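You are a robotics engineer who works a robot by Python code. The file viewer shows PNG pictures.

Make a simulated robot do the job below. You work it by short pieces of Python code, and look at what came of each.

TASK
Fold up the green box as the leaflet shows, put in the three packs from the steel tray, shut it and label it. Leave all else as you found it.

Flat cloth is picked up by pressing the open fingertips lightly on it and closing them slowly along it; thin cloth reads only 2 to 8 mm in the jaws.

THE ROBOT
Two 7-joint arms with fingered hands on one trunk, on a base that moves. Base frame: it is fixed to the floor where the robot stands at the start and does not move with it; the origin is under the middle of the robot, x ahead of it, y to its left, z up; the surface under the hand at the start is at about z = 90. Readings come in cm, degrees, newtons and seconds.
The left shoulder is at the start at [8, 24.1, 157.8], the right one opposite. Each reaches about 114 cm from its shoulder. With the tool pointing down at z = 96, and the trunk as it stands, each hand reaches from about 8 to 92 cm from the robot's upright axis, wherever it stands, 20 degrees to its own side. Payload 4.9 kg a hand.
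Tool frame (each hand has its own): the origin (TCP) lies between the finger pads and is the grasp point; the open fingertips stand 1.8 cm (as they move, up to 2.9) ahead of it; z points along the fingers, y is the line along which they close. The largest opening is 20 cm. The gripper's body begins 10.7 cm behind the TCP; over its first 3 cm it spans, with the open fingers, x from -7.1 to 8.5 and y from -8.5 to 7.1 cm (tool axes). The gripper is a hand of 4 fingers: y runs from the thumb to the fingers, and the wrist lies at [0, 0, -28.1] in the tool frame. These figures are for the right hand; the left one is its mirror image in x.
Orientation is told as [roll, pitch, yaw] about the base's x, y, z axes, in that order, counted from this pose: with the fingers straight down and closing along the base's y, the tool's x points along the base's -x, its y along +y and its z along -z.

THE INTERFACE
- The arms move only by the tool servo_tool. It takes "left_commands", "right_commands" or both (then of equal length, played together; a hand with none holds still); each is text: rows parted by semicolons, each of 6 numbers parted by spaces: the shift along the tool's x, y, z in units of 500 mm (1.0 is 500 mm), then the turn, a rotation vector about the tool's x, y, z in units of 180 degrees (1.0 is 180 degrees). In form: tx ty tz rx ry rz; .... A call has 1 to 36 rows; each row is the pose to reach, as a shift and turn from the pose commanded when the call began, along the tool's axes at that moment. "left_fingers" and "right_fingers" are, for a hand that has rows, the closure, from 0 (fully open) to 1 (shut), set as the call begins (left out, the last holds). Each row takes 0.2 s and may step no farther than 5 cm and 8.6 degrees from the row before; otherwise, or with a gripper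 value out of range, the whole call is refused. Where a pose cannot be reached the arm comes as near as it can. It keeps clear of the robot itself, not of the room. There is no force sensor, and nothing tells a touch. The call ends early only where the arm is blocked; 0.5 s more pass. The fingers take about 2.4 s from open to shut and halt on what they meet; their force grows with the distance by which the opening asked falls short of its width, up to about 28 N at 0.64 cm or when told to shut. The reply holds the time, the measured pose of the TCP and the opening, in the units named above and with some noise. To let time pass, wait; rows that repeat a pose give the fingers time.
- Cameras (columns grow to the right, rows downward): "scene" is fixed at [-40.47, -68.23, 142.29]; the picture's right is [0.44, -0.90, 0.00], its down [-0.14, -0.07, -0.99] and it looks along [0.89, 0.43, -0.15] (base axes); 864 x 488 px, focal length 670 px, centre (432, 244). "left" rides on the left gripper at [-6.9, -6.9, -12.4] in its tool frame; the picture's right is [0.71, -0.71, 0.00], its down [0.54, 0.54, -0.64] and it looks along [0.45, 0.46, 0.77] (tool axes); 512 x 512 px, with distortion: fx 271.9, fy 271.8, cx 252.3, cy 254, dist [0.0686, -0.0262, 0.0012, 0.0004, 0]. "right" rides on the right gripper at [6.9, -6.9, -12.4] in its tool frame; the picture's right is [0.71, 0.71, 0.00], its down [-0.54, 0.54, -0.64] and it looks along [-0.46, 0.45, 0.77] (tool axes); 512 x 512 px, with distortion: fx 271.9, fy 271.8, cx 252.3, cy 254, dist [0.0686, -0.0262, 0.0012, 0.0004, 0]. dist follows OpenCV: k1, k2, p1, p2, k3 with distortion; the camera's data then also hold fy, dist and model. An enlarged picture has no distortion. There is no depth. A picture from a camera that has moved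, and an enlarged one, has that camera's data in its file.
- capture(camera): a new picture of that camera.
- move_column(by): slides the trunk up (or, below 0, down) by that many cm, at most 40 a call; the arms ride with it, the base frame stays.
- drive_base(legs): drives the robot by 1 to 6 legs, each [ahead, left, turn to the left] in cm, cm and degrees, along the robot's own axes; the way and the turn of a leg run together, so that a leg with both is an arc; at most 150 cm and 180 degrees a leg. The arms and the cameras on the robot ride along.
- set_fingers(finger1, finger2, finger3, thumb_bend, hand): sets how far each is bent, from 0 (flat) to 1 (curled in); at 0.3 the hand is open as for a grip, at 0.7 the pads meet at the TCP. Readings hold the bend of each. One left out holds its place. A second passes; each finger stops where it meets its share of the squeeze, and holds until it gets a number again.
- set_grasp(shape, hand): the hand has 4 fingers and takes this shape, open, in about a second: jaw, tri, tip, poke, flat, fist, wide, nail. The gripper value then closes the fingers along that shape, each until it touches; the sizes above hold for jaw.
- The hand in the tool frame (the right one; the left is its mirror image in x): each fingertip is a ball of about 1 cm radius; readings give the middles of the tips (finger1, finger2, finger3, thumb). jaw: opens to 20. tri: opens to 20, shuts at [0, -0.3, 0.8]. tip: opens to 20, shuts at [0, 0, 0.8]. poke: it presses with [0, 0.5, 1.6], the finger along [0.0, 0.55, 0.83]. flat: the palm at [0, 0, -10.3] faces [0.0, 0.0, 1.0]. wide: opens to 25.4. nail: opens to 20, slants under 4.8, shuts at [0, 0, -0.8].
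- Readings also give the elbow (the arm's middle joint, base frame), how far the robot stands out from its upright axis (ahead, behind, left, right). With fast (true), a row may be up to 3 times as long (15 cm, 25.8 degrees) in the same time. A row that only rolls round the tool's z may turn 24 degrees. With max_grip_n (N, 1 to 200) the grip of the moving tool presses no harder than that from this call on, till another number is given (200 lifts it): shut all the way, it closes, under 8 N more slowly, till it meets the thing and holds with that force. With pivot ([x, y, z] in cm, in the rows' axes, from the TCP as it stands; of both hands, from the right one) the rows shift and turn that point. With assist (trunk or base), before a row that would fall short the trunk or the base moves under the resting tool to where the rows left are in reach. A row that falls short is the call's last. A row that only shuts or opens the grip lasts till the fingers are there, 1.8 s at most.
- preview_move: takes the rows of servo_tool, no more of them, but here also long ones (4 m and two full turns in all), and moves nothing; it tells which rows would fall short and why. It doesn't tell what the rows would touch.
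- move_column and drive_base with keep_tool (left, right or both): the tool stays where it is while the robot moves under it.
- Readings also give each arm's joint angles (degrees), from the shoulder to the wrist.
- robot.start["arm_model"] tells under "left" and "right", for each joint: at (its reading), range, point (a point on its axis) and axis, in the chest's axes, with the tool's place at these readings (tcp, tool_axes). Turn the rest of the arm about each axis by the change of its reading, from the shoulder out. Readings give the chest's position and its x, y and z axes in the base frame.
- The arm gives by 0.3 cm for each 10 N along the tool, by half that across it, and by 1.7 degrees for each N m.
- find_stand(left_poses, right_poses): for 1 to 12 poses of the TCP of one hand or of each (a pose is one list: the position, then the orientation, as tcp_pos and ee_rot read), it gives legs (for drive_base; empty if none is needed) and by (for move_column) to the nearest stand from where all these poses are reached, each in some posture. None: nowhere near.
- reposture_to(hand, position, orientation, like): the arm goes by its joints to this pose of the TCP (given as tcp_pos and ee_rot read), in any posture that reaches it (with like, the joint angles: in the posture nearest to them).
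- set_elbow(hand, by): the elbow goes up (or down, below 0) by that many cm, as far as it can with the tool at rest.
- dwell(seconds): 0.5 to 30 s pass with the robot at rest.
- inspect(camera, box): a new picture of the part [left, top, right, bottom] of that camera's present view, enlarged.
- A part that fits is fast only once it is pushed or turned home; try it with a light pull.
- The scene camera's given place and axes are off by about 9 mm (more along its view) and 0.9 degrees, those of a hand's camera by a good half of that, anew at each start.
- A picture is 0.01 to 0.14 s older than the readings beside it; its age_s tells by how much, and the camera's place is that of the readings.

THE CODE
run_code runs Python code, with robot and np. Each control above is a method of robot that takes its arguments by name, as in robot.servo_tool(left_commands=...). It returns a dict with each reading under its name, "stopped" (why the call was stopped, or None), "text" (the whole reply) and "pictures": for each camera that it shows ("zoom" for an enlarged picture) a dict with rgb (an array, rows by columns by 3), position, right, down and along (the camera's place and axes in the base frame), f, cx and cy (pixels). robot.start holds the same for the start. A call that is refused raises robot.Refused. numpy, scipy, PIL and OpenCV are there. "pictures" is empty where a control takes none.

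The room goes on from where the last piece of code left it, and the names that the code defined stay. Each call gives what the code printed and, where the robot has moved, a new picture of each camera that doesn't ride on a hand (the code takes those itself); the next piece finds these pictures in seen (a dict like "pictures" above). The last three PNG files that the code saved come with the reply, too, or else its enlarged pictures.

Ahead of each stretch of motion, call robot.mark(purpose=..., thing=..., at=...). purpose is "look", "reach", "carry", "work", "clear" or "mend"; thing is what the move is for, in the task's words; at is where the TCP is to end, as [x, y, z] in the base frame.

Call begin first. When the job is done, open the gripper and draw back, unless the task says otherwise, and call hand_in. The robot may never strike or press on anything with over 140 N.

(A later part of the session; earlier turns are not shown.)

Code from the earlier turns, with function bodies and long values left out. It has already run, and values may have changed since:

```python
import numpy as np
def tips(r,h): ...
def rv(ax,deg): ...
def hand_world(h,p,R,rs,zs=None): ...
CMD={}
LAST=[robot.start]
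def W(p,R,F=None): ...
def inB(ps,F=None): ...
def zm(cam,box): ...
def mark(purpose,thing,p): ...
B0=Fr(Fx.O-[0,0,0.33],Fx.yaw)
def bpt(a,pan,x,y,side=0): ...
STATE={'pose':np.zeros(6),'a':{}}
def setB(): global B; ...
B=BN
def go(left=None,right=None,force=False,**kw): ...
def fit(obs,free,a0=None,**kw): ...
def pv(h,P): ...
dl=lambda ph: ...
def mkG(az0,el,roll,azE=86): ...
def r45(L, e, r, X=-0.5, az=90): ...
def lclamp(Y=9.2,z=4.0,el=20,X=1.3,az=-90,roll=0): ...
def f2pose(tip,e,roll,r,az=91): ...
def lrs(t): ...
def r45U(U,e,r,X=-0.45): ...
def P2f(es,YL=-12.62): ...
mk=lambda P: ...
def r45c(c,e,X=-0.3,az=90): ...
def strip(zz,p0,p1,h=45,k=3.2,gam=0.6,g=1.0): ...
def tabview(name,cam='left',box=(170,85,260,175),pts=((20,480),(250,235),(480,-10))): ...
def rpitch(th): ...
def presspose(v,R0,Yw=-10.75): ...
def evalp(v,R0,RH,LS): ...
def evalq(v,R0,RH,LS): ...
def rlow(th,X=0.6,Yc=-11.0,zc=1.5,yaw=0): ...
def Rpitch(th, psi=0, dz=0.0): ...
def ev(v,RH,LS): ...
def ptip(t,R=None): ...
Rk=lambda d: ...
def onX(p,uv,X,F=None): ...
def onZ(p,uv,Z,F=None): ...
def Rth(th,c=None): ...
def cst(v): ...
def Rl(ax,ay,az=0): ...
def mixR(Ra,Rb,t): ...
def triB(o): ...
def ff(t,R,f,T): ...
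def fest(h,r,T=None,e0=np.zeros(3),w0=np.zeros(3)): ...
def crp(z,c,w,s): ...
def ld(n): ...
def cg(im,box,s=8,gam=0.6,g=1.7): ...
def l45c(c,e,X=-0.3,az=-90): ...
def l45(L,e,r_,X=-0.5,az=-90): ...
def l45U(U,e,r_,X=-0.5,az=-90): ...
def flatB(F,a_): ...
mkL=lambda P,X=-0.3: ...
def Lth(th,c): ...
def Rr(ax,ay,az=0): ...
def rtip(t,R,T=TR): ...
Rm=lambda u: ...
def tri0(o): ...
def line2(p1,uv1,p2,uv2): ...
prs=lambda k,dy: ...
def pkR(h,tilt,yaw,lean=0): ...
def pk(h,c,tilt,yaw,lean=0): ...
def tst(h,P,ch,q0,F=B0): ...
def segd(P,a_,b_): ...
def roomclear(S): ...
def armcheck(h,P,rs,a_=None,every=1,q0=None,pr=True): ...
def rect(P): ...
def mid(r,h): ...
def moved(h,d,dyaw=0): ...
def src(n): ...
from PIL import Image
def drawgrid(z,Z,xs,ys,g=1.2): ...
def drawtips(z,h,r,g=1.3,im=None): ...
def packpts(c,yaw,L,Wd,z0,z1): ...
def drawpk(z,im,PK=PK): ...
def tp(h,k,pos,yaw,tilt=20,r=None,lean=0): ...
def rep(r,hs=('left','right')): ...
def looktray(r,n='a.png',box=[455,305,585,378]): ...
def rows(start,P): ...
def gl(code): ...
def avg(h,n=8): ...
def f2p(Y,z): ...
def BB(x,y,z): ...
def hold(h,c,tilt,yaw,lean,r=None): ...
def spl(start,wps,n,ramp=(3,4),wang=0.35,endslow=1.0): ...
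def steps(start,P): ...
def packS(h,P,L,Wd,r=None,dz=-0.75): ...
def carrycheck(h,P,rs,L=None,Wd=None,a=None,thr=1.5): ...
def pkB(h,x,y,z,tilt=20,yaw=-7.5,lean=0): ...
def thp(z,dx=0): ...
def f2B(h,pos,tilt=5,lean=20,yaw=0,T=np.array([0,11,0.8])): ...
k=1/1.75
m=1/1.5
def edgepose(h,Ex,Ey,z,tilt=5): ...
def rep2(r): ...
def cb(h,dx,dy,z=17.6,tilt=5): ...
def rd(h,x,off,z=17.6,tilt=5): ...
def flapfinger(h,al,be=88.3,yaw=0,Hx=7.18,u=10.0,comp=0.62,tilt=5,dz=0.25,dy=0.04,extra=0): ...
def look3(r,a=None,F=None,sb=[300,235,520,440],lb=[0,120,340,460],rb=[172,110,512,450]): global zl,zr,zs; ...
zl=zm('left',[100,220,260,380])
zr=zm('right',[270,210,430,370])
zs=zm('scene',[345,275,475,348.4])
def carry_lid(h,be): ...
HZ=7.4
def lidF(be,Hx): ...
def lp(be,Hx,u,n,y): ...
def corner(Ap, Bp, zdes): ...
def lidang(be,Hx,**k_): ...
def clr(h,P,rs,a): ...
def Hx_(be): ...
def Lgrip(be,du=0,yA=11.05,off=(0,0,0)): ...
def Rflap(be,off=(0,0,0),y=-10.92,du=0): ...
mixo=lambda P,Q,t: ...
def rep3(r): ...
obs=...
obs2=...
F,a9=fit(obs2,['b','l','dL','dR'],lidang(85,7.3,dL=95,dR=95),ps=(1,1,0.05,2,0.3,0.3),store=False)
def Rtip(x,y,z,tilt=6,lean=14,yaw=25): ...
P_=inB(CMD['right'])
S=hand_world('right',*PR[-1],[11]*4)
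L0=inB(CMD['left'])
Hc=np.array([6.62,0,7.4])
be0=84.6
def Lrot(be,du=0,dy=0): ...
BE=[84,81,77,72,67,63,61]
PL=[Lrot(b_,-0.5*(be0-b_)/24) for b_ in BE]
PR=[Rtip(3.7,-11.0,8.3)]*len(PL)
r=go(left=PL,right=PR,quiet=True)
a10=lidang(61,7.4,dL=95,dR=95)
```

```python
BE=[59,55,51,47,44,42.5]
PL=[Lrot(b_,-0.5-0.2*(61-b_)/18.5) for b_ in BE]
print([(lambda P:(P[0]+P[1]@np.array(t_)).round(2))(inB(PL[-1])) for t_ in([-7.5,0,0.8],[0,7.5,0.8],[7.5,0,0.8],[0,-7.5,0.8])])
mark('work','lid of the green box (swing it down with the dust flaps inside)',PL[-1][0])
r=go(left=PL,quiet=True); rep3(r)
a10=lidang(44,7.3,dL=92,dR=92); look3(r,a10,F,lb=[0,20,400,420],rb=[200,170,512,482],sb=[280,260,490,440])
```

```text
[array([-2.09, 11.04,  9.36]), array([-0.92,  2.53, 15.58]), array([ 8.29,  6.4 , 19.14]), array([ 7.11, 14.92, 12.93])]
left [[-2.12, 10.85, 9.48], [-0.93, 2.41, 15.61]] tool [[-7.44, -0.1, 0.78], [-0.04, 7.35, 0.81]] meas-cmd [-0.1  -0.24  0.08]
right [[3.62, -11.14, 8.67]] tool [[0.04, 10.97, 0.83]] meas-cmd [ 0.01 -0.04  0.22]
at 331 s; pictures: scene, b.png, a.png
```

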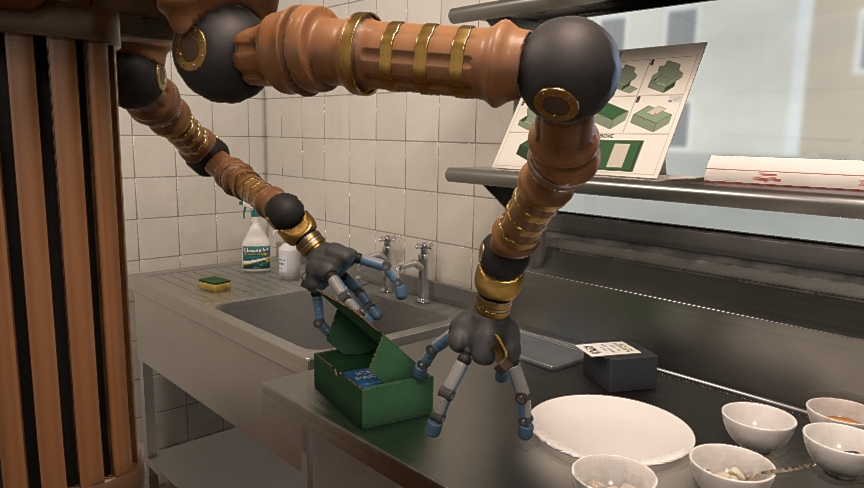

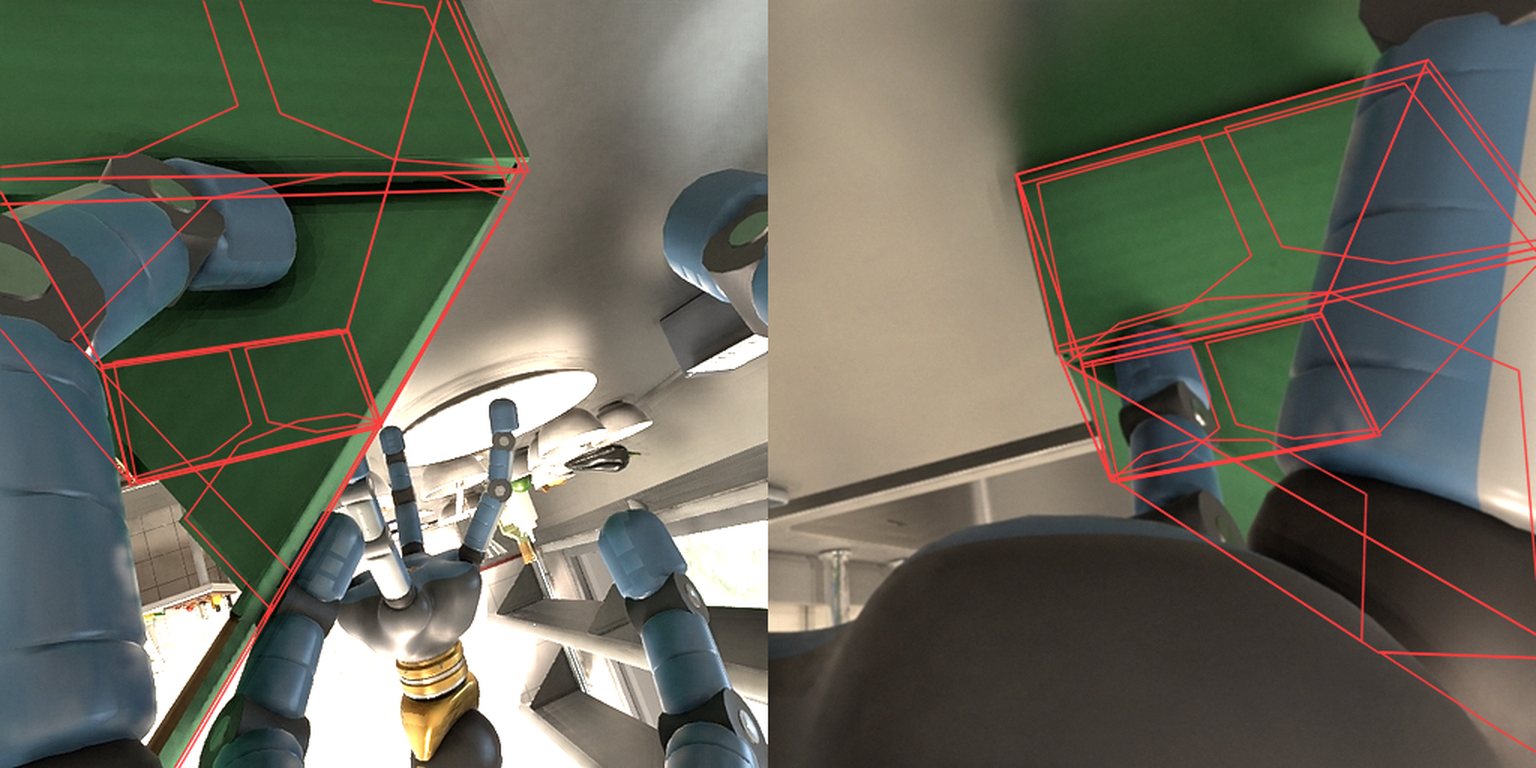

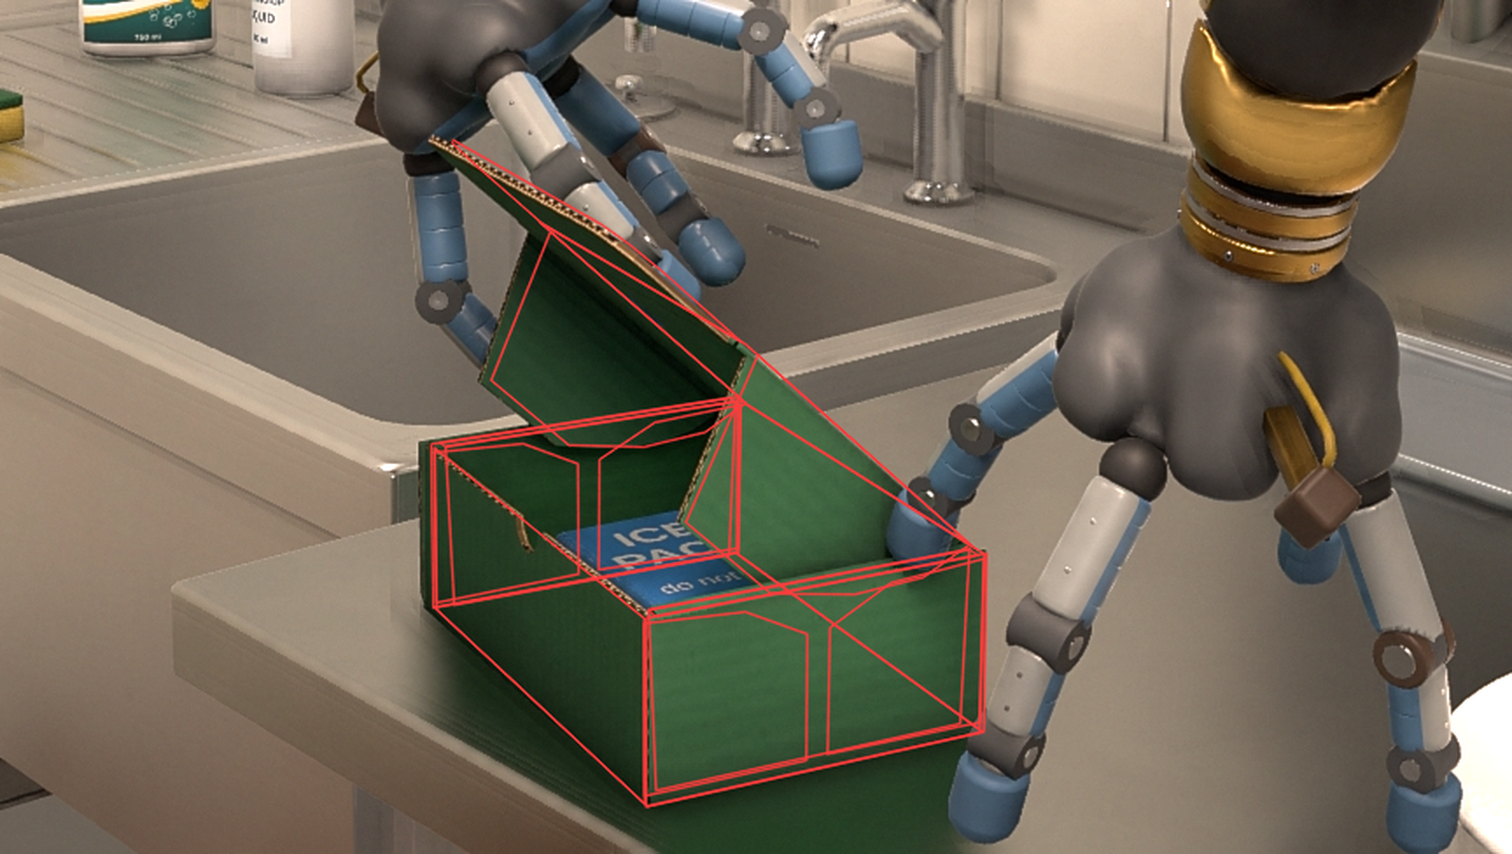

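```python
r=LAST[0]
obs=[(zs,(480*k,380*k),'dL',25.2,16.4,0),(zs,(679*k,517*k),'dR',25.2,-16.4,0),(zs,(738*k,343*k),'lid',28.1,-10.05,0),(zl,(236*m,615*m),'lid',28.1,10.05,0),
(zs,(422*k,442*k),'front',-14.5,11.0,0),(zs,(648*k,612*k),'front',-14.5,-11.0,0),(zs,(650*k,803*k),'front',-7.22,-11.0,0),(zs,(423*k,603*k),'front',-7.22,11.0,0),(zs,(984*k,552*k),'back',14.3,-11.0,0),(zr,((1016-768)*m,175*m),'back',7.22,-11.0,0),(zr,((1056-768)*m,354*m),'back',14.3,-11.0,0),(zl,(524*m,166*m),'back',14.3,11.0,0)]
F,a10=fit(obs,['b','l','dL','dR'],lidang(43,7.3,dL=95,dR=95),pose0=[-1.8,-3.2,0,-5.8,0,0],ps=(1,1,0.05,2,0.2,0.2),store=False)
print('box in B',B.b(F.w(np.zeros(3))).round(2),'beta',180-a10['b']-a10['l'])
for h in('left','right'): print(F.b(tips(r,h)).round(2)[:2])
look3(r,a10,F,lb=[0,20,400,420],rb=[200,170,512,482],sb=[280,260,490,440])
```

```text
pose [-1.78 -3.04  0.06 -5.43  0.01  0.12] {'b': (np.float64(89.6), np.float64(0.7)), 'l': (np.float64(46.9), np.float64(1.0)), 'dL': (np.float64(92.2), np.float64(2.6)), 'dR': (np.float64(97.8), np.float64(2.2))} res mm [0.6 0.2 2.1 1.2 0.3 0.7 1.1 1.3 1.  3.6 0.1 2. ]
box in B [-0.97  0.12  0.06] beta 43.461089960647634
[[-0.81 10.79  9.39]
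 [ 0.1   2.32 15.54]]
[[ -1.29 -25.36   4.67]
 [  4.22 -11.39   8.63]]
at 331 s; pictures: b.png, a.png
```

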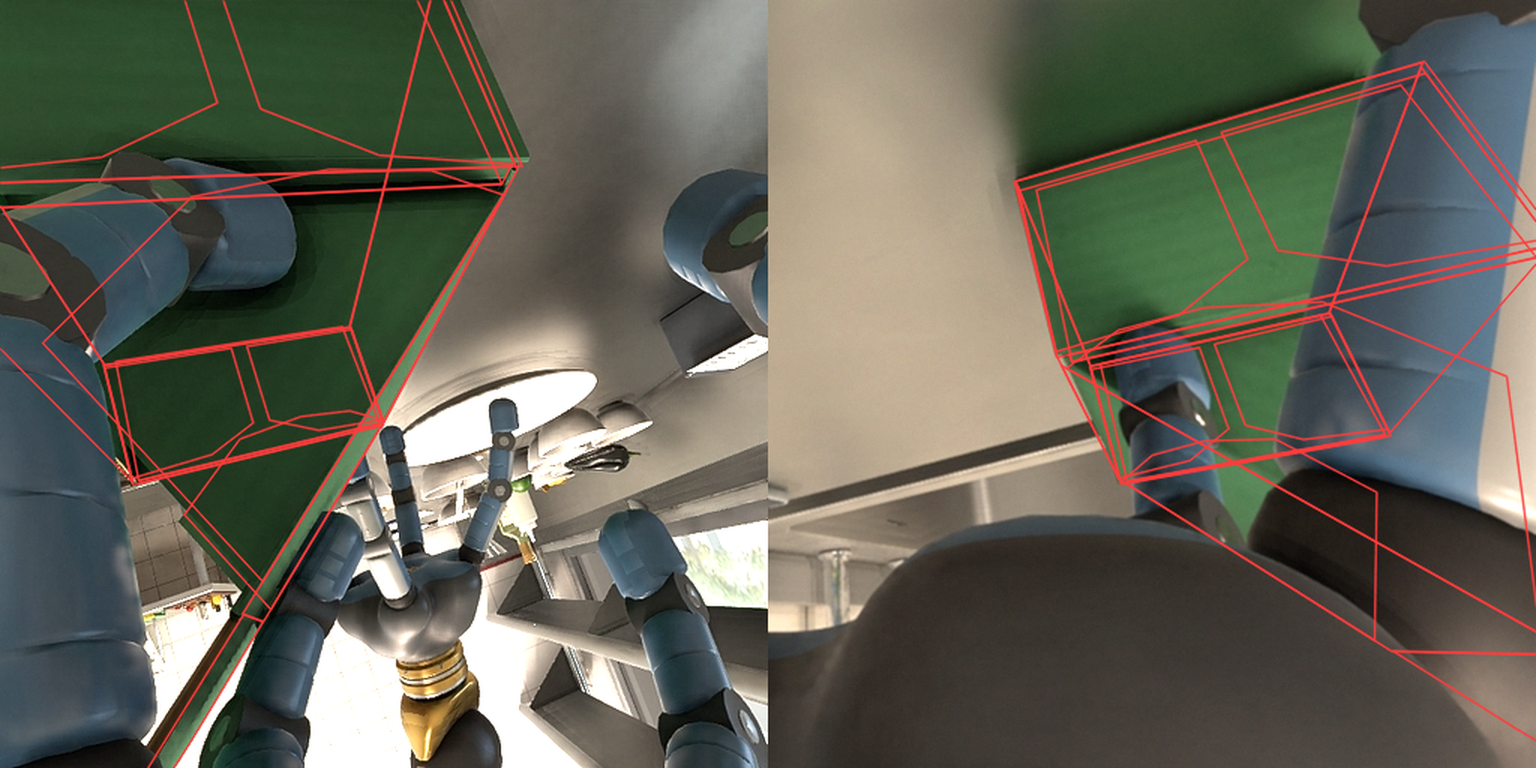

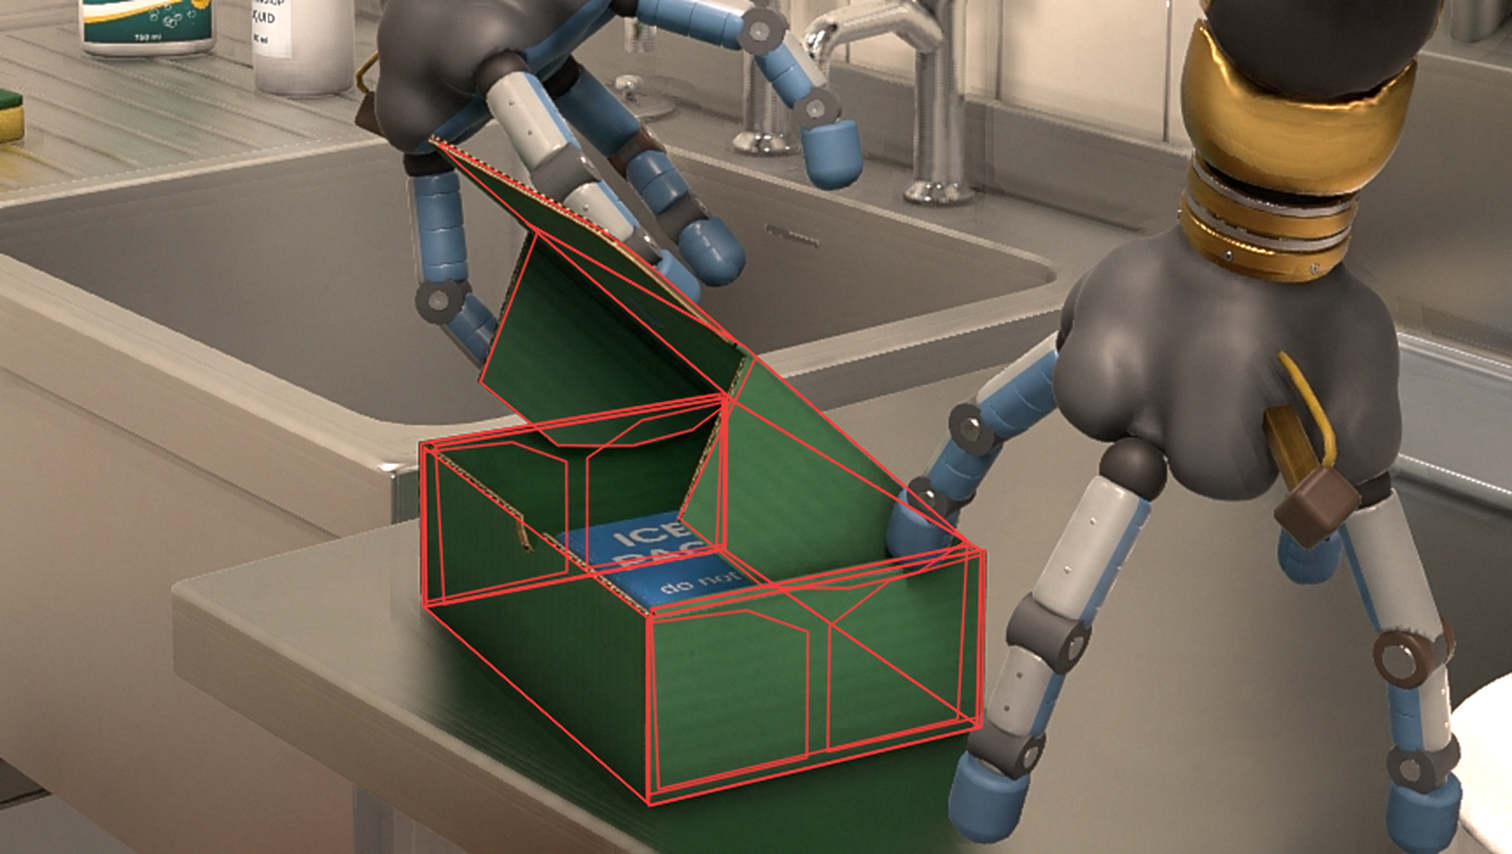

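```python
STATE['pose']=np.array([-1.78,-3.04,0,-5.43,0,0]); STATE['a']=dict(a10); setB()
HX2=7.27; LL=13.85
def tuckpt(be,al,s_,y,off=1.12):
    H,U,N=lidF(be,HX2); C_=H+LL*U; g=np.radians(be-al); D=np.array([-np.cos(g),0,np.sin(g)]); Nn=np.array([np.sin(g),0,np.cos(g)])
    return C_+s_*D+off*Nn+np.array([0,y,0])
def Rt(p,tilt=-8,lean=32,yaw=-15): return f2B('right',p,tilt,lean,yaw)
wr=[Rt([4.0,-12.3,10.6],5,15,22),Rt([0,-15,16],0,22,8),Rt([-5,-12.5,22.3],-6,30,-8),Rt([-6.0,-6.5,23.4],-8,33,-15),Rt(tuckpt(43.5,0,5.8,-4.5,1.7),-8,33,-15)]
PR=spl(CMD['right'],wr,12,ramp=(2,2))
AL=[2,12,24,37,50]
PR2=[Rt(tuckpt(43.5,al,5.8-1.6*al/105,-4.5),-8,33-8*al/105,-15) for al in AL]
AL3=[62,74,85,95,103,107]
PR3=[Rt(tuckpt(43.5,al,5.8-1.6*al/105,-4.5),-8,33-8*al/105,-15) for al in AL3]
print(steps(CMD['right'],PR),pv('right',PR+PR2+PR3)); a11=lidang(43.5,HX2,dL=90,dR=90)
carrycheck('right',PR,[11]*4,a=a11)
for al,P in zip(AL+AL3,PR2+PR3): print(al,tuckpt(43.5,al,5.8-1.6*al/105,-4.5).round(1),clr('right',P,[11]*4,dict(a11,t=al)))
q=armcheck('right',PR+PR2+PR3,[11]*4,None,every=3)
SL=hand_world('left',*CMD['left'],[7.5]*4)
print(min((np.linalg.norm(SL[:,None,:3]-(S:=hand_world('right',*P,[11]*4))[None,:,:3],axis=2)-SL[:,None,3]-S[None,:,3]).min() for P in PR+PR2+PR3))
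```

```text
[3.3 5.8] right hand would fall short: row 10, 11 (row 10: joint 4 at its end (1 is at the shoulder); short by 0.8 cm and 1.0 degrees; another posture of the arm reaches the last pose; with assist the robot looks for a place from which the rows are in reach)
r 0 [  8.6 -21.6   7.3] {'lid': 0.4, 'ebR': 1.1, 'dR': 0.2, 'oR': 0.5, 'sR': 0.5, 'iR': 0.7} {} pack {}
r 1 [  8.  -22.6   9. ] {'lid': 1.1, 'dR': 1.1} {} pack {}
r 8 [ -8.5 -19.3  18.5] {'tuck': 1.4} {} pack {}
r 9 [ -9.2 -16.3  18.4] {'tuck': 1.2} {} pack {}
r 10 [ -9.1 -14.5  17.5] {'tuck': 0.7} {} pack {}
r 11 [ -9.  -13.6  16.9] {'tuck': 0.4} {} pack {}
2 [-6.4 -4.5 21.6] {'tuck': -0.2}
12 [-7.  -4.5 20.8] {'tuck': -0.2}
24 [-7.5 -4.5 19.8] {'tuck': -0.2}
37 [-7.9 -4.5 18.6] {'tuck': -0.2}
50 [-7.9 -4.5 17.5] {'tuck': -0.3}
62 [-7.7 -4.5 16.5] {'tuck': -0.3}
74 [-7.4 -4.5 15.5] {'tuck': -0.3}
85 [-6.9 -4.5 14.8] {'tuck': -0.2}
95 [-6.4 -4.5 14.2] {'tuck': -0.2}
103 [-5.9 -4.5 13.9] {'tuck': -0.2}
107 [-5.6 -4.5 13.7] {'lid': 1.5, 'tuck': -0.2}
r 0 [  5. -25.   7.] [  64.   91. -132.  119.   76.  -40.  -51.] 0.0 el [-14. -60.  60.] {} 
r 3 [ -1. -28.  12.] [  74.   96. -132.  126.   86.  -37.  -51.] 0.0 el [-21. -63.  64.] {} 
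r 6 [ -9. -27.  16.] [  87.   97. -133.  137.   87.  -35.  -41.] 0.0 el [-31. -66.  65.] {} 
r 9 [-12. -18.  18.] [  91.   90. -133.  147.   68.  -38.  -14.] 0.2 el [-34. -66.  59.] {} 
r 12 [-13. -16.  16.] [  92.   82. -134.  147.   61.  -44.  -10.] 0.0 el [-34. -65.  53.] {} 
r 15 [-14. -16.  14.] [  94.   77. -137.  146.   57.  -49.  -10.] 0.0 el [-36. -64.  50.] {} 
r 18 [-14. -16.  11.] [  94.   74. -137.  143.   55.  -53.  -11.] 0.0 el [-36. -64.  47.] {} 
r 21 [-12. -16.  10.] [  92.   72. -135.  141.   55.  -56.  -10.] 0.0 el [-34. -63.  46.] {} 
r 22 [-12. -16.  10.] [  91.   72. -135.  141.   56.  -56.  -10.] 0.0 el [-34. -63.  46.] {} 
6.270145038854311
at 331 s; pictures: scene
```

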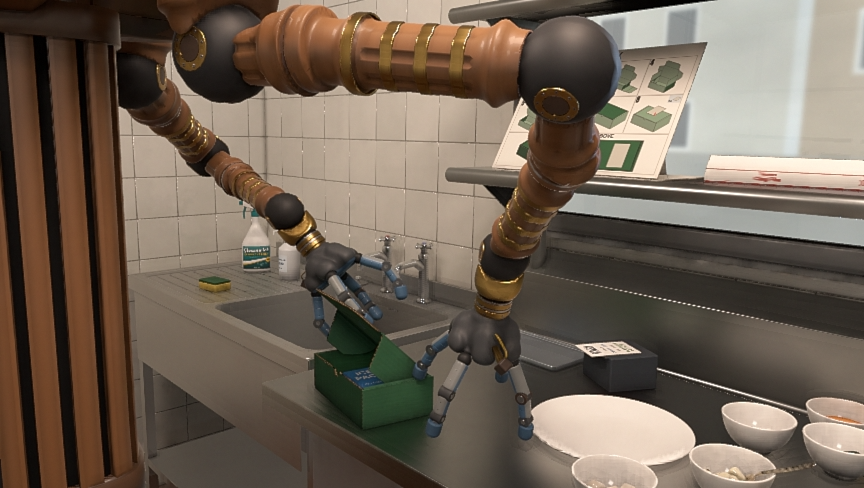

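```python
def Rtuck(be,al,s_=None,off=1.12,y=-4.5):
    f=al/105; return Rt(tuckpt(be,al,5.8-1.6*f if s_ is None else s_,y,off),-10+2*f,38-12*f,-5-10*f)
wr=[Rt([4.0,-12.6,10.6],5,15,22),Rt([0,-15.2,16],0,24,12),Rt([-5,-12.7,22.5],-7,34,0),Rt([-5.9,-6.8,23.5],-10,38,-5),Rtuck(43.5,0,off=1.7)]
PR=spl(CMD['right'],wr,12,ramp=(2,2))+[Rtuck(43.5,al) for al in(2,12,24,37,48)]
print(steps(CMD['right'],PR)); carrycheck('right',PR[:12],[11]*4,a=a11)
mark('work','tuck flap of the lid (fold it in)',PR[-1][0])
r=go(right=PR,quiet=True); rep3(r); print(tuckpt(43.5,48,5.8-1.6*48/105,-4.5))
look3(r,dict(a11,t=48),None,lb=[0,60,450,510],rb=[150,100,512,462],sb=[280,250,490,440])
```

```text
[3.2 5.4]
r 0 [  8.6 -21.7   7.3] {'lid': 0.5, 'ebR': 1.0, 'dR': 0.3, 'oR': 0.4, 'sR': 0.4, 'iR': 0.7} {} pack {}
r 1 [  8.1 -22.8   8.8] {'lid': 1.3, 'dR': 1.3} {} pack {}
r 9 [ -7.7 -16.1  17.5] {'tuck': 1.3} {} pack {}
r 10 [ -7.7 -14.4  16.7] {'tuck': 0.7} {} pack {}
r 11 [ -7.7 -13.5  16.1] {'tuck': 0.4} {} pack {}
left [[-0.88, 10.9, 9.24], [0.12, 2.32, 15.45]] tool [[-7.59, 0.01, 0.77], [0.0, 7.47, 0.8]] meas-cmd [-0.04 -0.1  -0.07]
right [[-7.91, -4.56, 17.7]] tool [[-0.05, 11.04, 0.77]] meas-cmd [-0.06 -0.03 -0.05]
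[-7.92 -4.5  17.65]
at 335 s; pictures: scene, b.png, a.png
```

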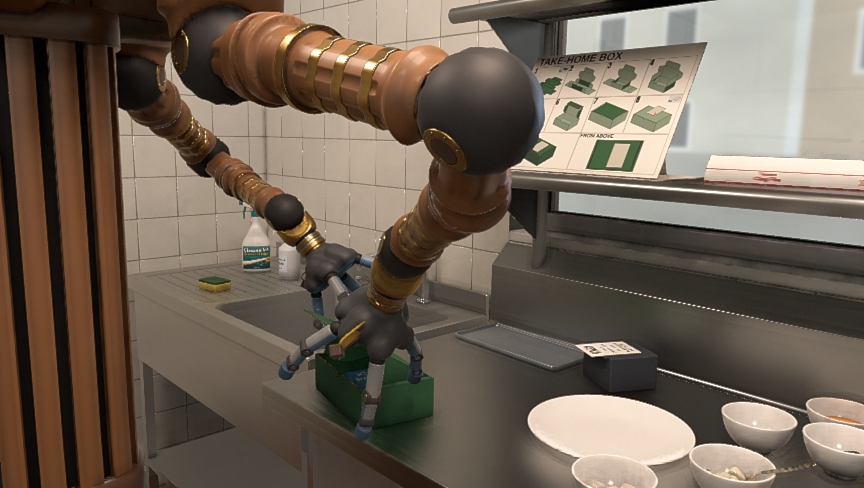

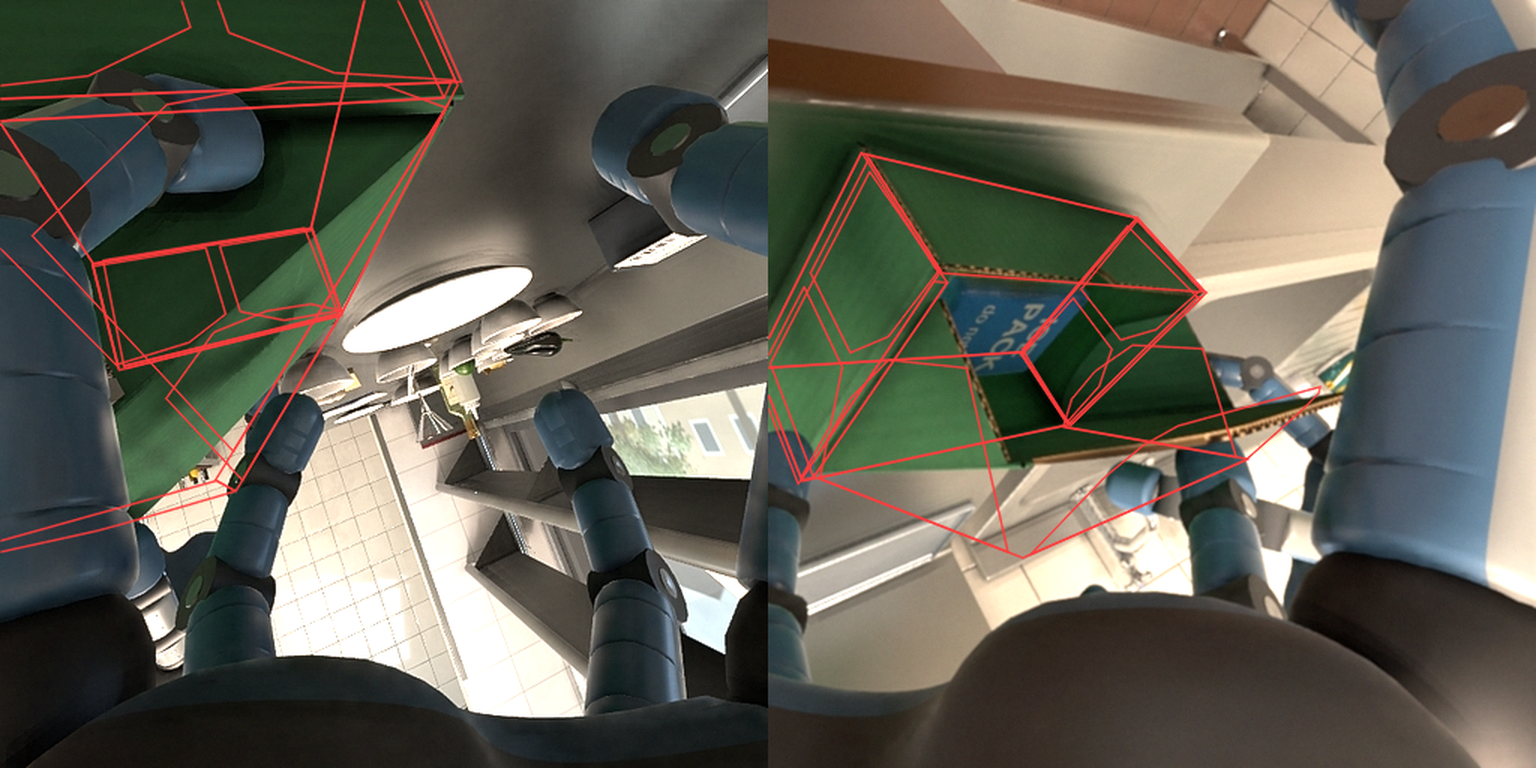

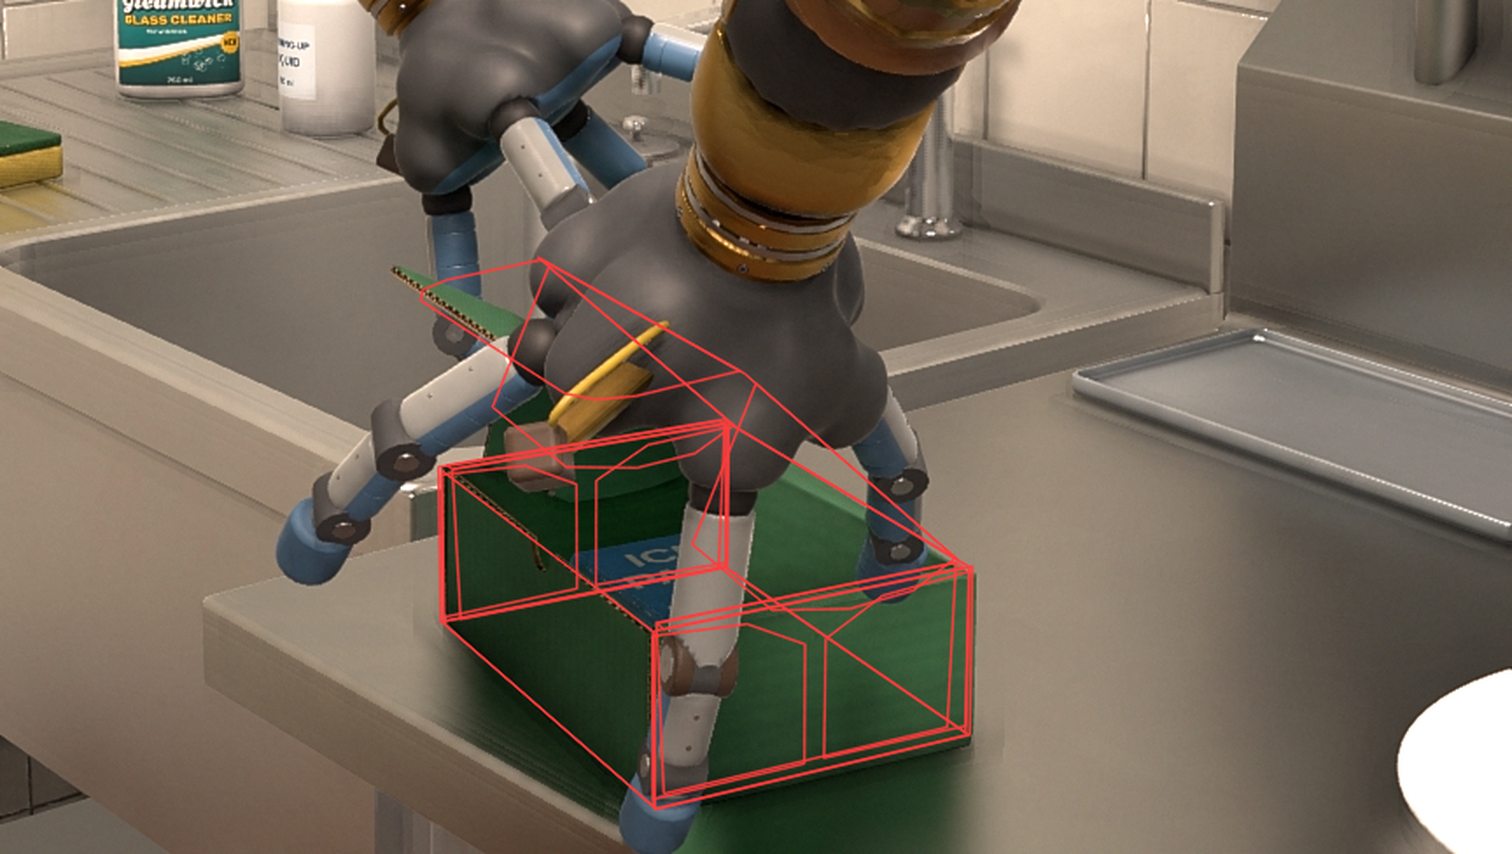

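```python
r=LAST[0]
zr=zm('right',[170,150,450,430]); Image.fromarray(np.clip(zr['rgb']*2.2,0,255).astype(np.uint8)).resize((1024,1024),Image.LANCZOS).save('b.png')
zs=zm('scene',[295,295,455,385.4]); Image.fromarray(np.clip(zs['rgb']*1.9,0,255).astype(np.uint8)).resize((1512,854),Image.LANCZOS).save('a.png')
```

```text
at 335 s; pictures: b.png, a.png
```

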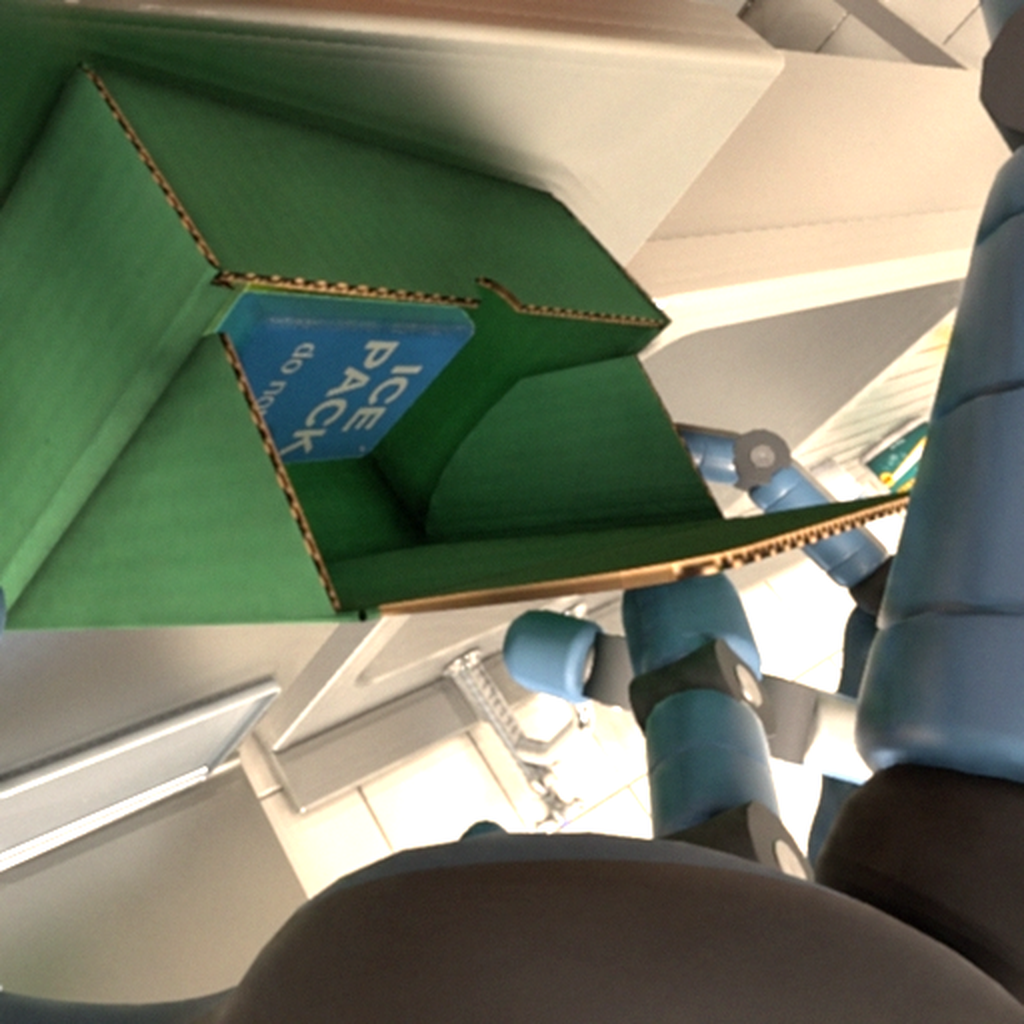

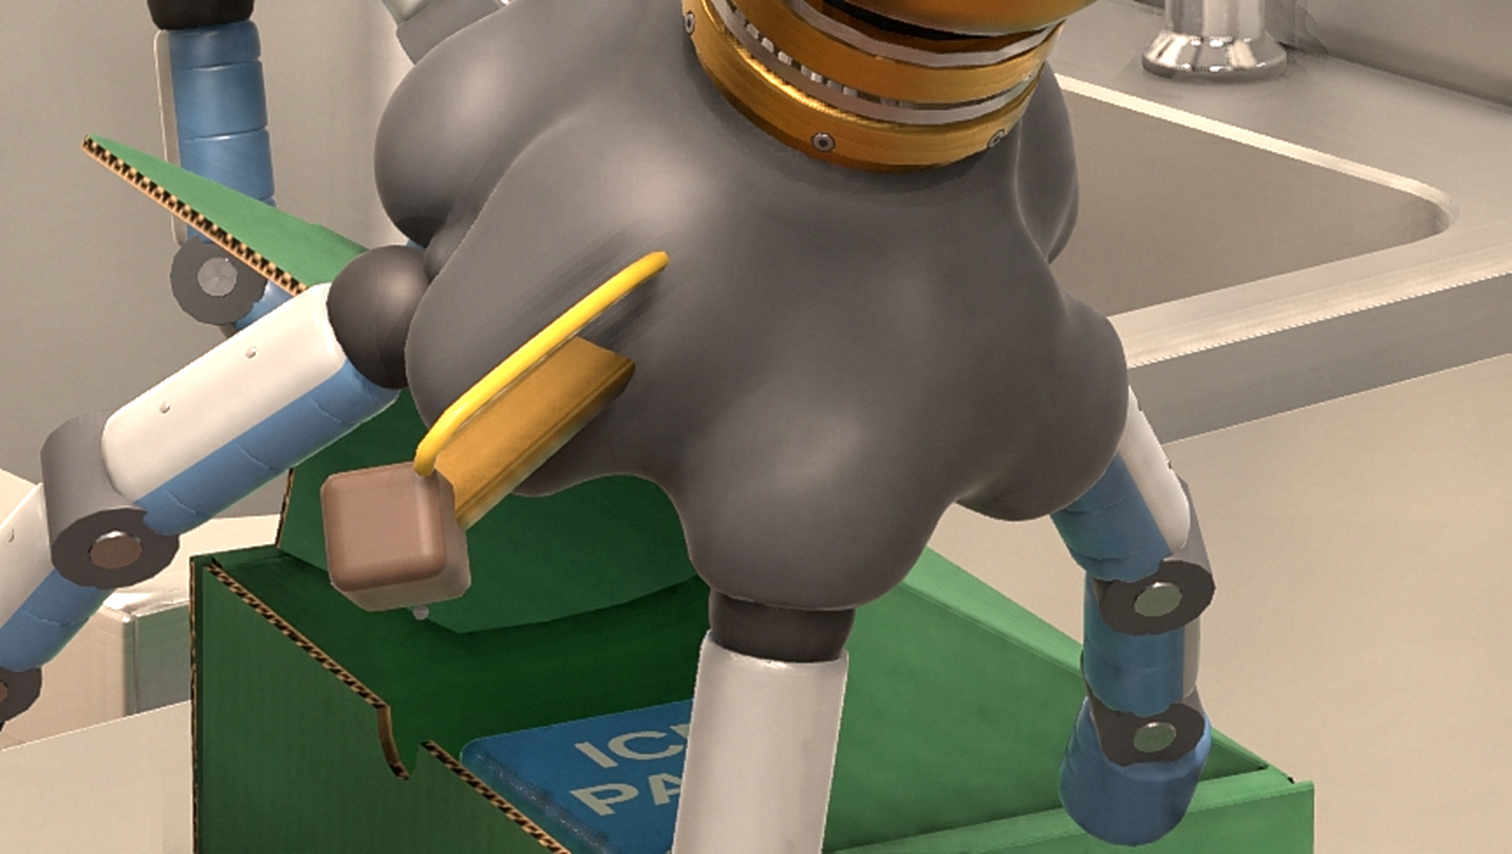

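```python
import inspect
r=LAST[0]
a=lidang(33,7.27,dL=90,dR=90,t=8)
print(a)
look3(r,None,sb=[280,235,500,440],lb=[0,0,512,512],rb=[0,0,512,512])
for h in('left','right'):
    print(h, np.round([B.b(t) for t in tips(r,h)],1), r[h+'_fingertips'], r.get(h+'_joints'))
print([k_ for k_ in r.keys()])
print(HZ,HX2,LL)
```

```text
{'f': 90, 'b': np.float64(89.60594063813704), 'l': np.float64(57.39405936186296), 'ebL': 88, 'efL': np.float64(87.14813057238266), 'ebR': 90, 'efR': 90, 'oR': 90, 'sR': 88, 'iR': 92, 'dR': 90, 'oL': 90, 'sL': 88, 'iL': 92, 'dL': 90, 't': 8}
left [[-0.9 10.9  9.2]
 [ 0.1  2.3 15.4]
 [ 9.3  5.9 19.1]
 [ 8.5 14.5 12.9]] [[-7.59, 0.01, 0.77], [0.0, 7.47, 0.8], [7.46, 0.0, 0.73], [-0.02, -7.5, 0.81]] None
right [[-21.2 -11.7  13.5]
 [ -7.9  -4.6  17.7]
 [  0.2 -15.3  10. ]
 [-12.9 -22.4   5.9]] [[11.02, -0.02, 0.78], [-0.05, 11.04, 0.77], [-10.92, -0.01, 0.79], [-0.04, -10.93, 0.79]] None
['stopped', 'text', 'clock', 'left_tcp_pos', 'left_ee_rot', 'left_gripper_width', 'left_shape', 'left_bend', 'left_fingertips', 'left_joint angles', 'left_elbow', 'right_tcp_pos', 'right_ee_rot', 'right_gripper_width', 'right_shape', 'right_bend', 'right_fingertips', 'right_joint angles', 'right_elbow', "right joints allow a turn about the tool's z of", 'trunk travel left (down, up)', 'robot x, y, heading', 'stands out', 'chest position', 'chest axes', 'pictures']
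7.4 7.27 13.85
at 335 s; pictures: b.png, a.png
```

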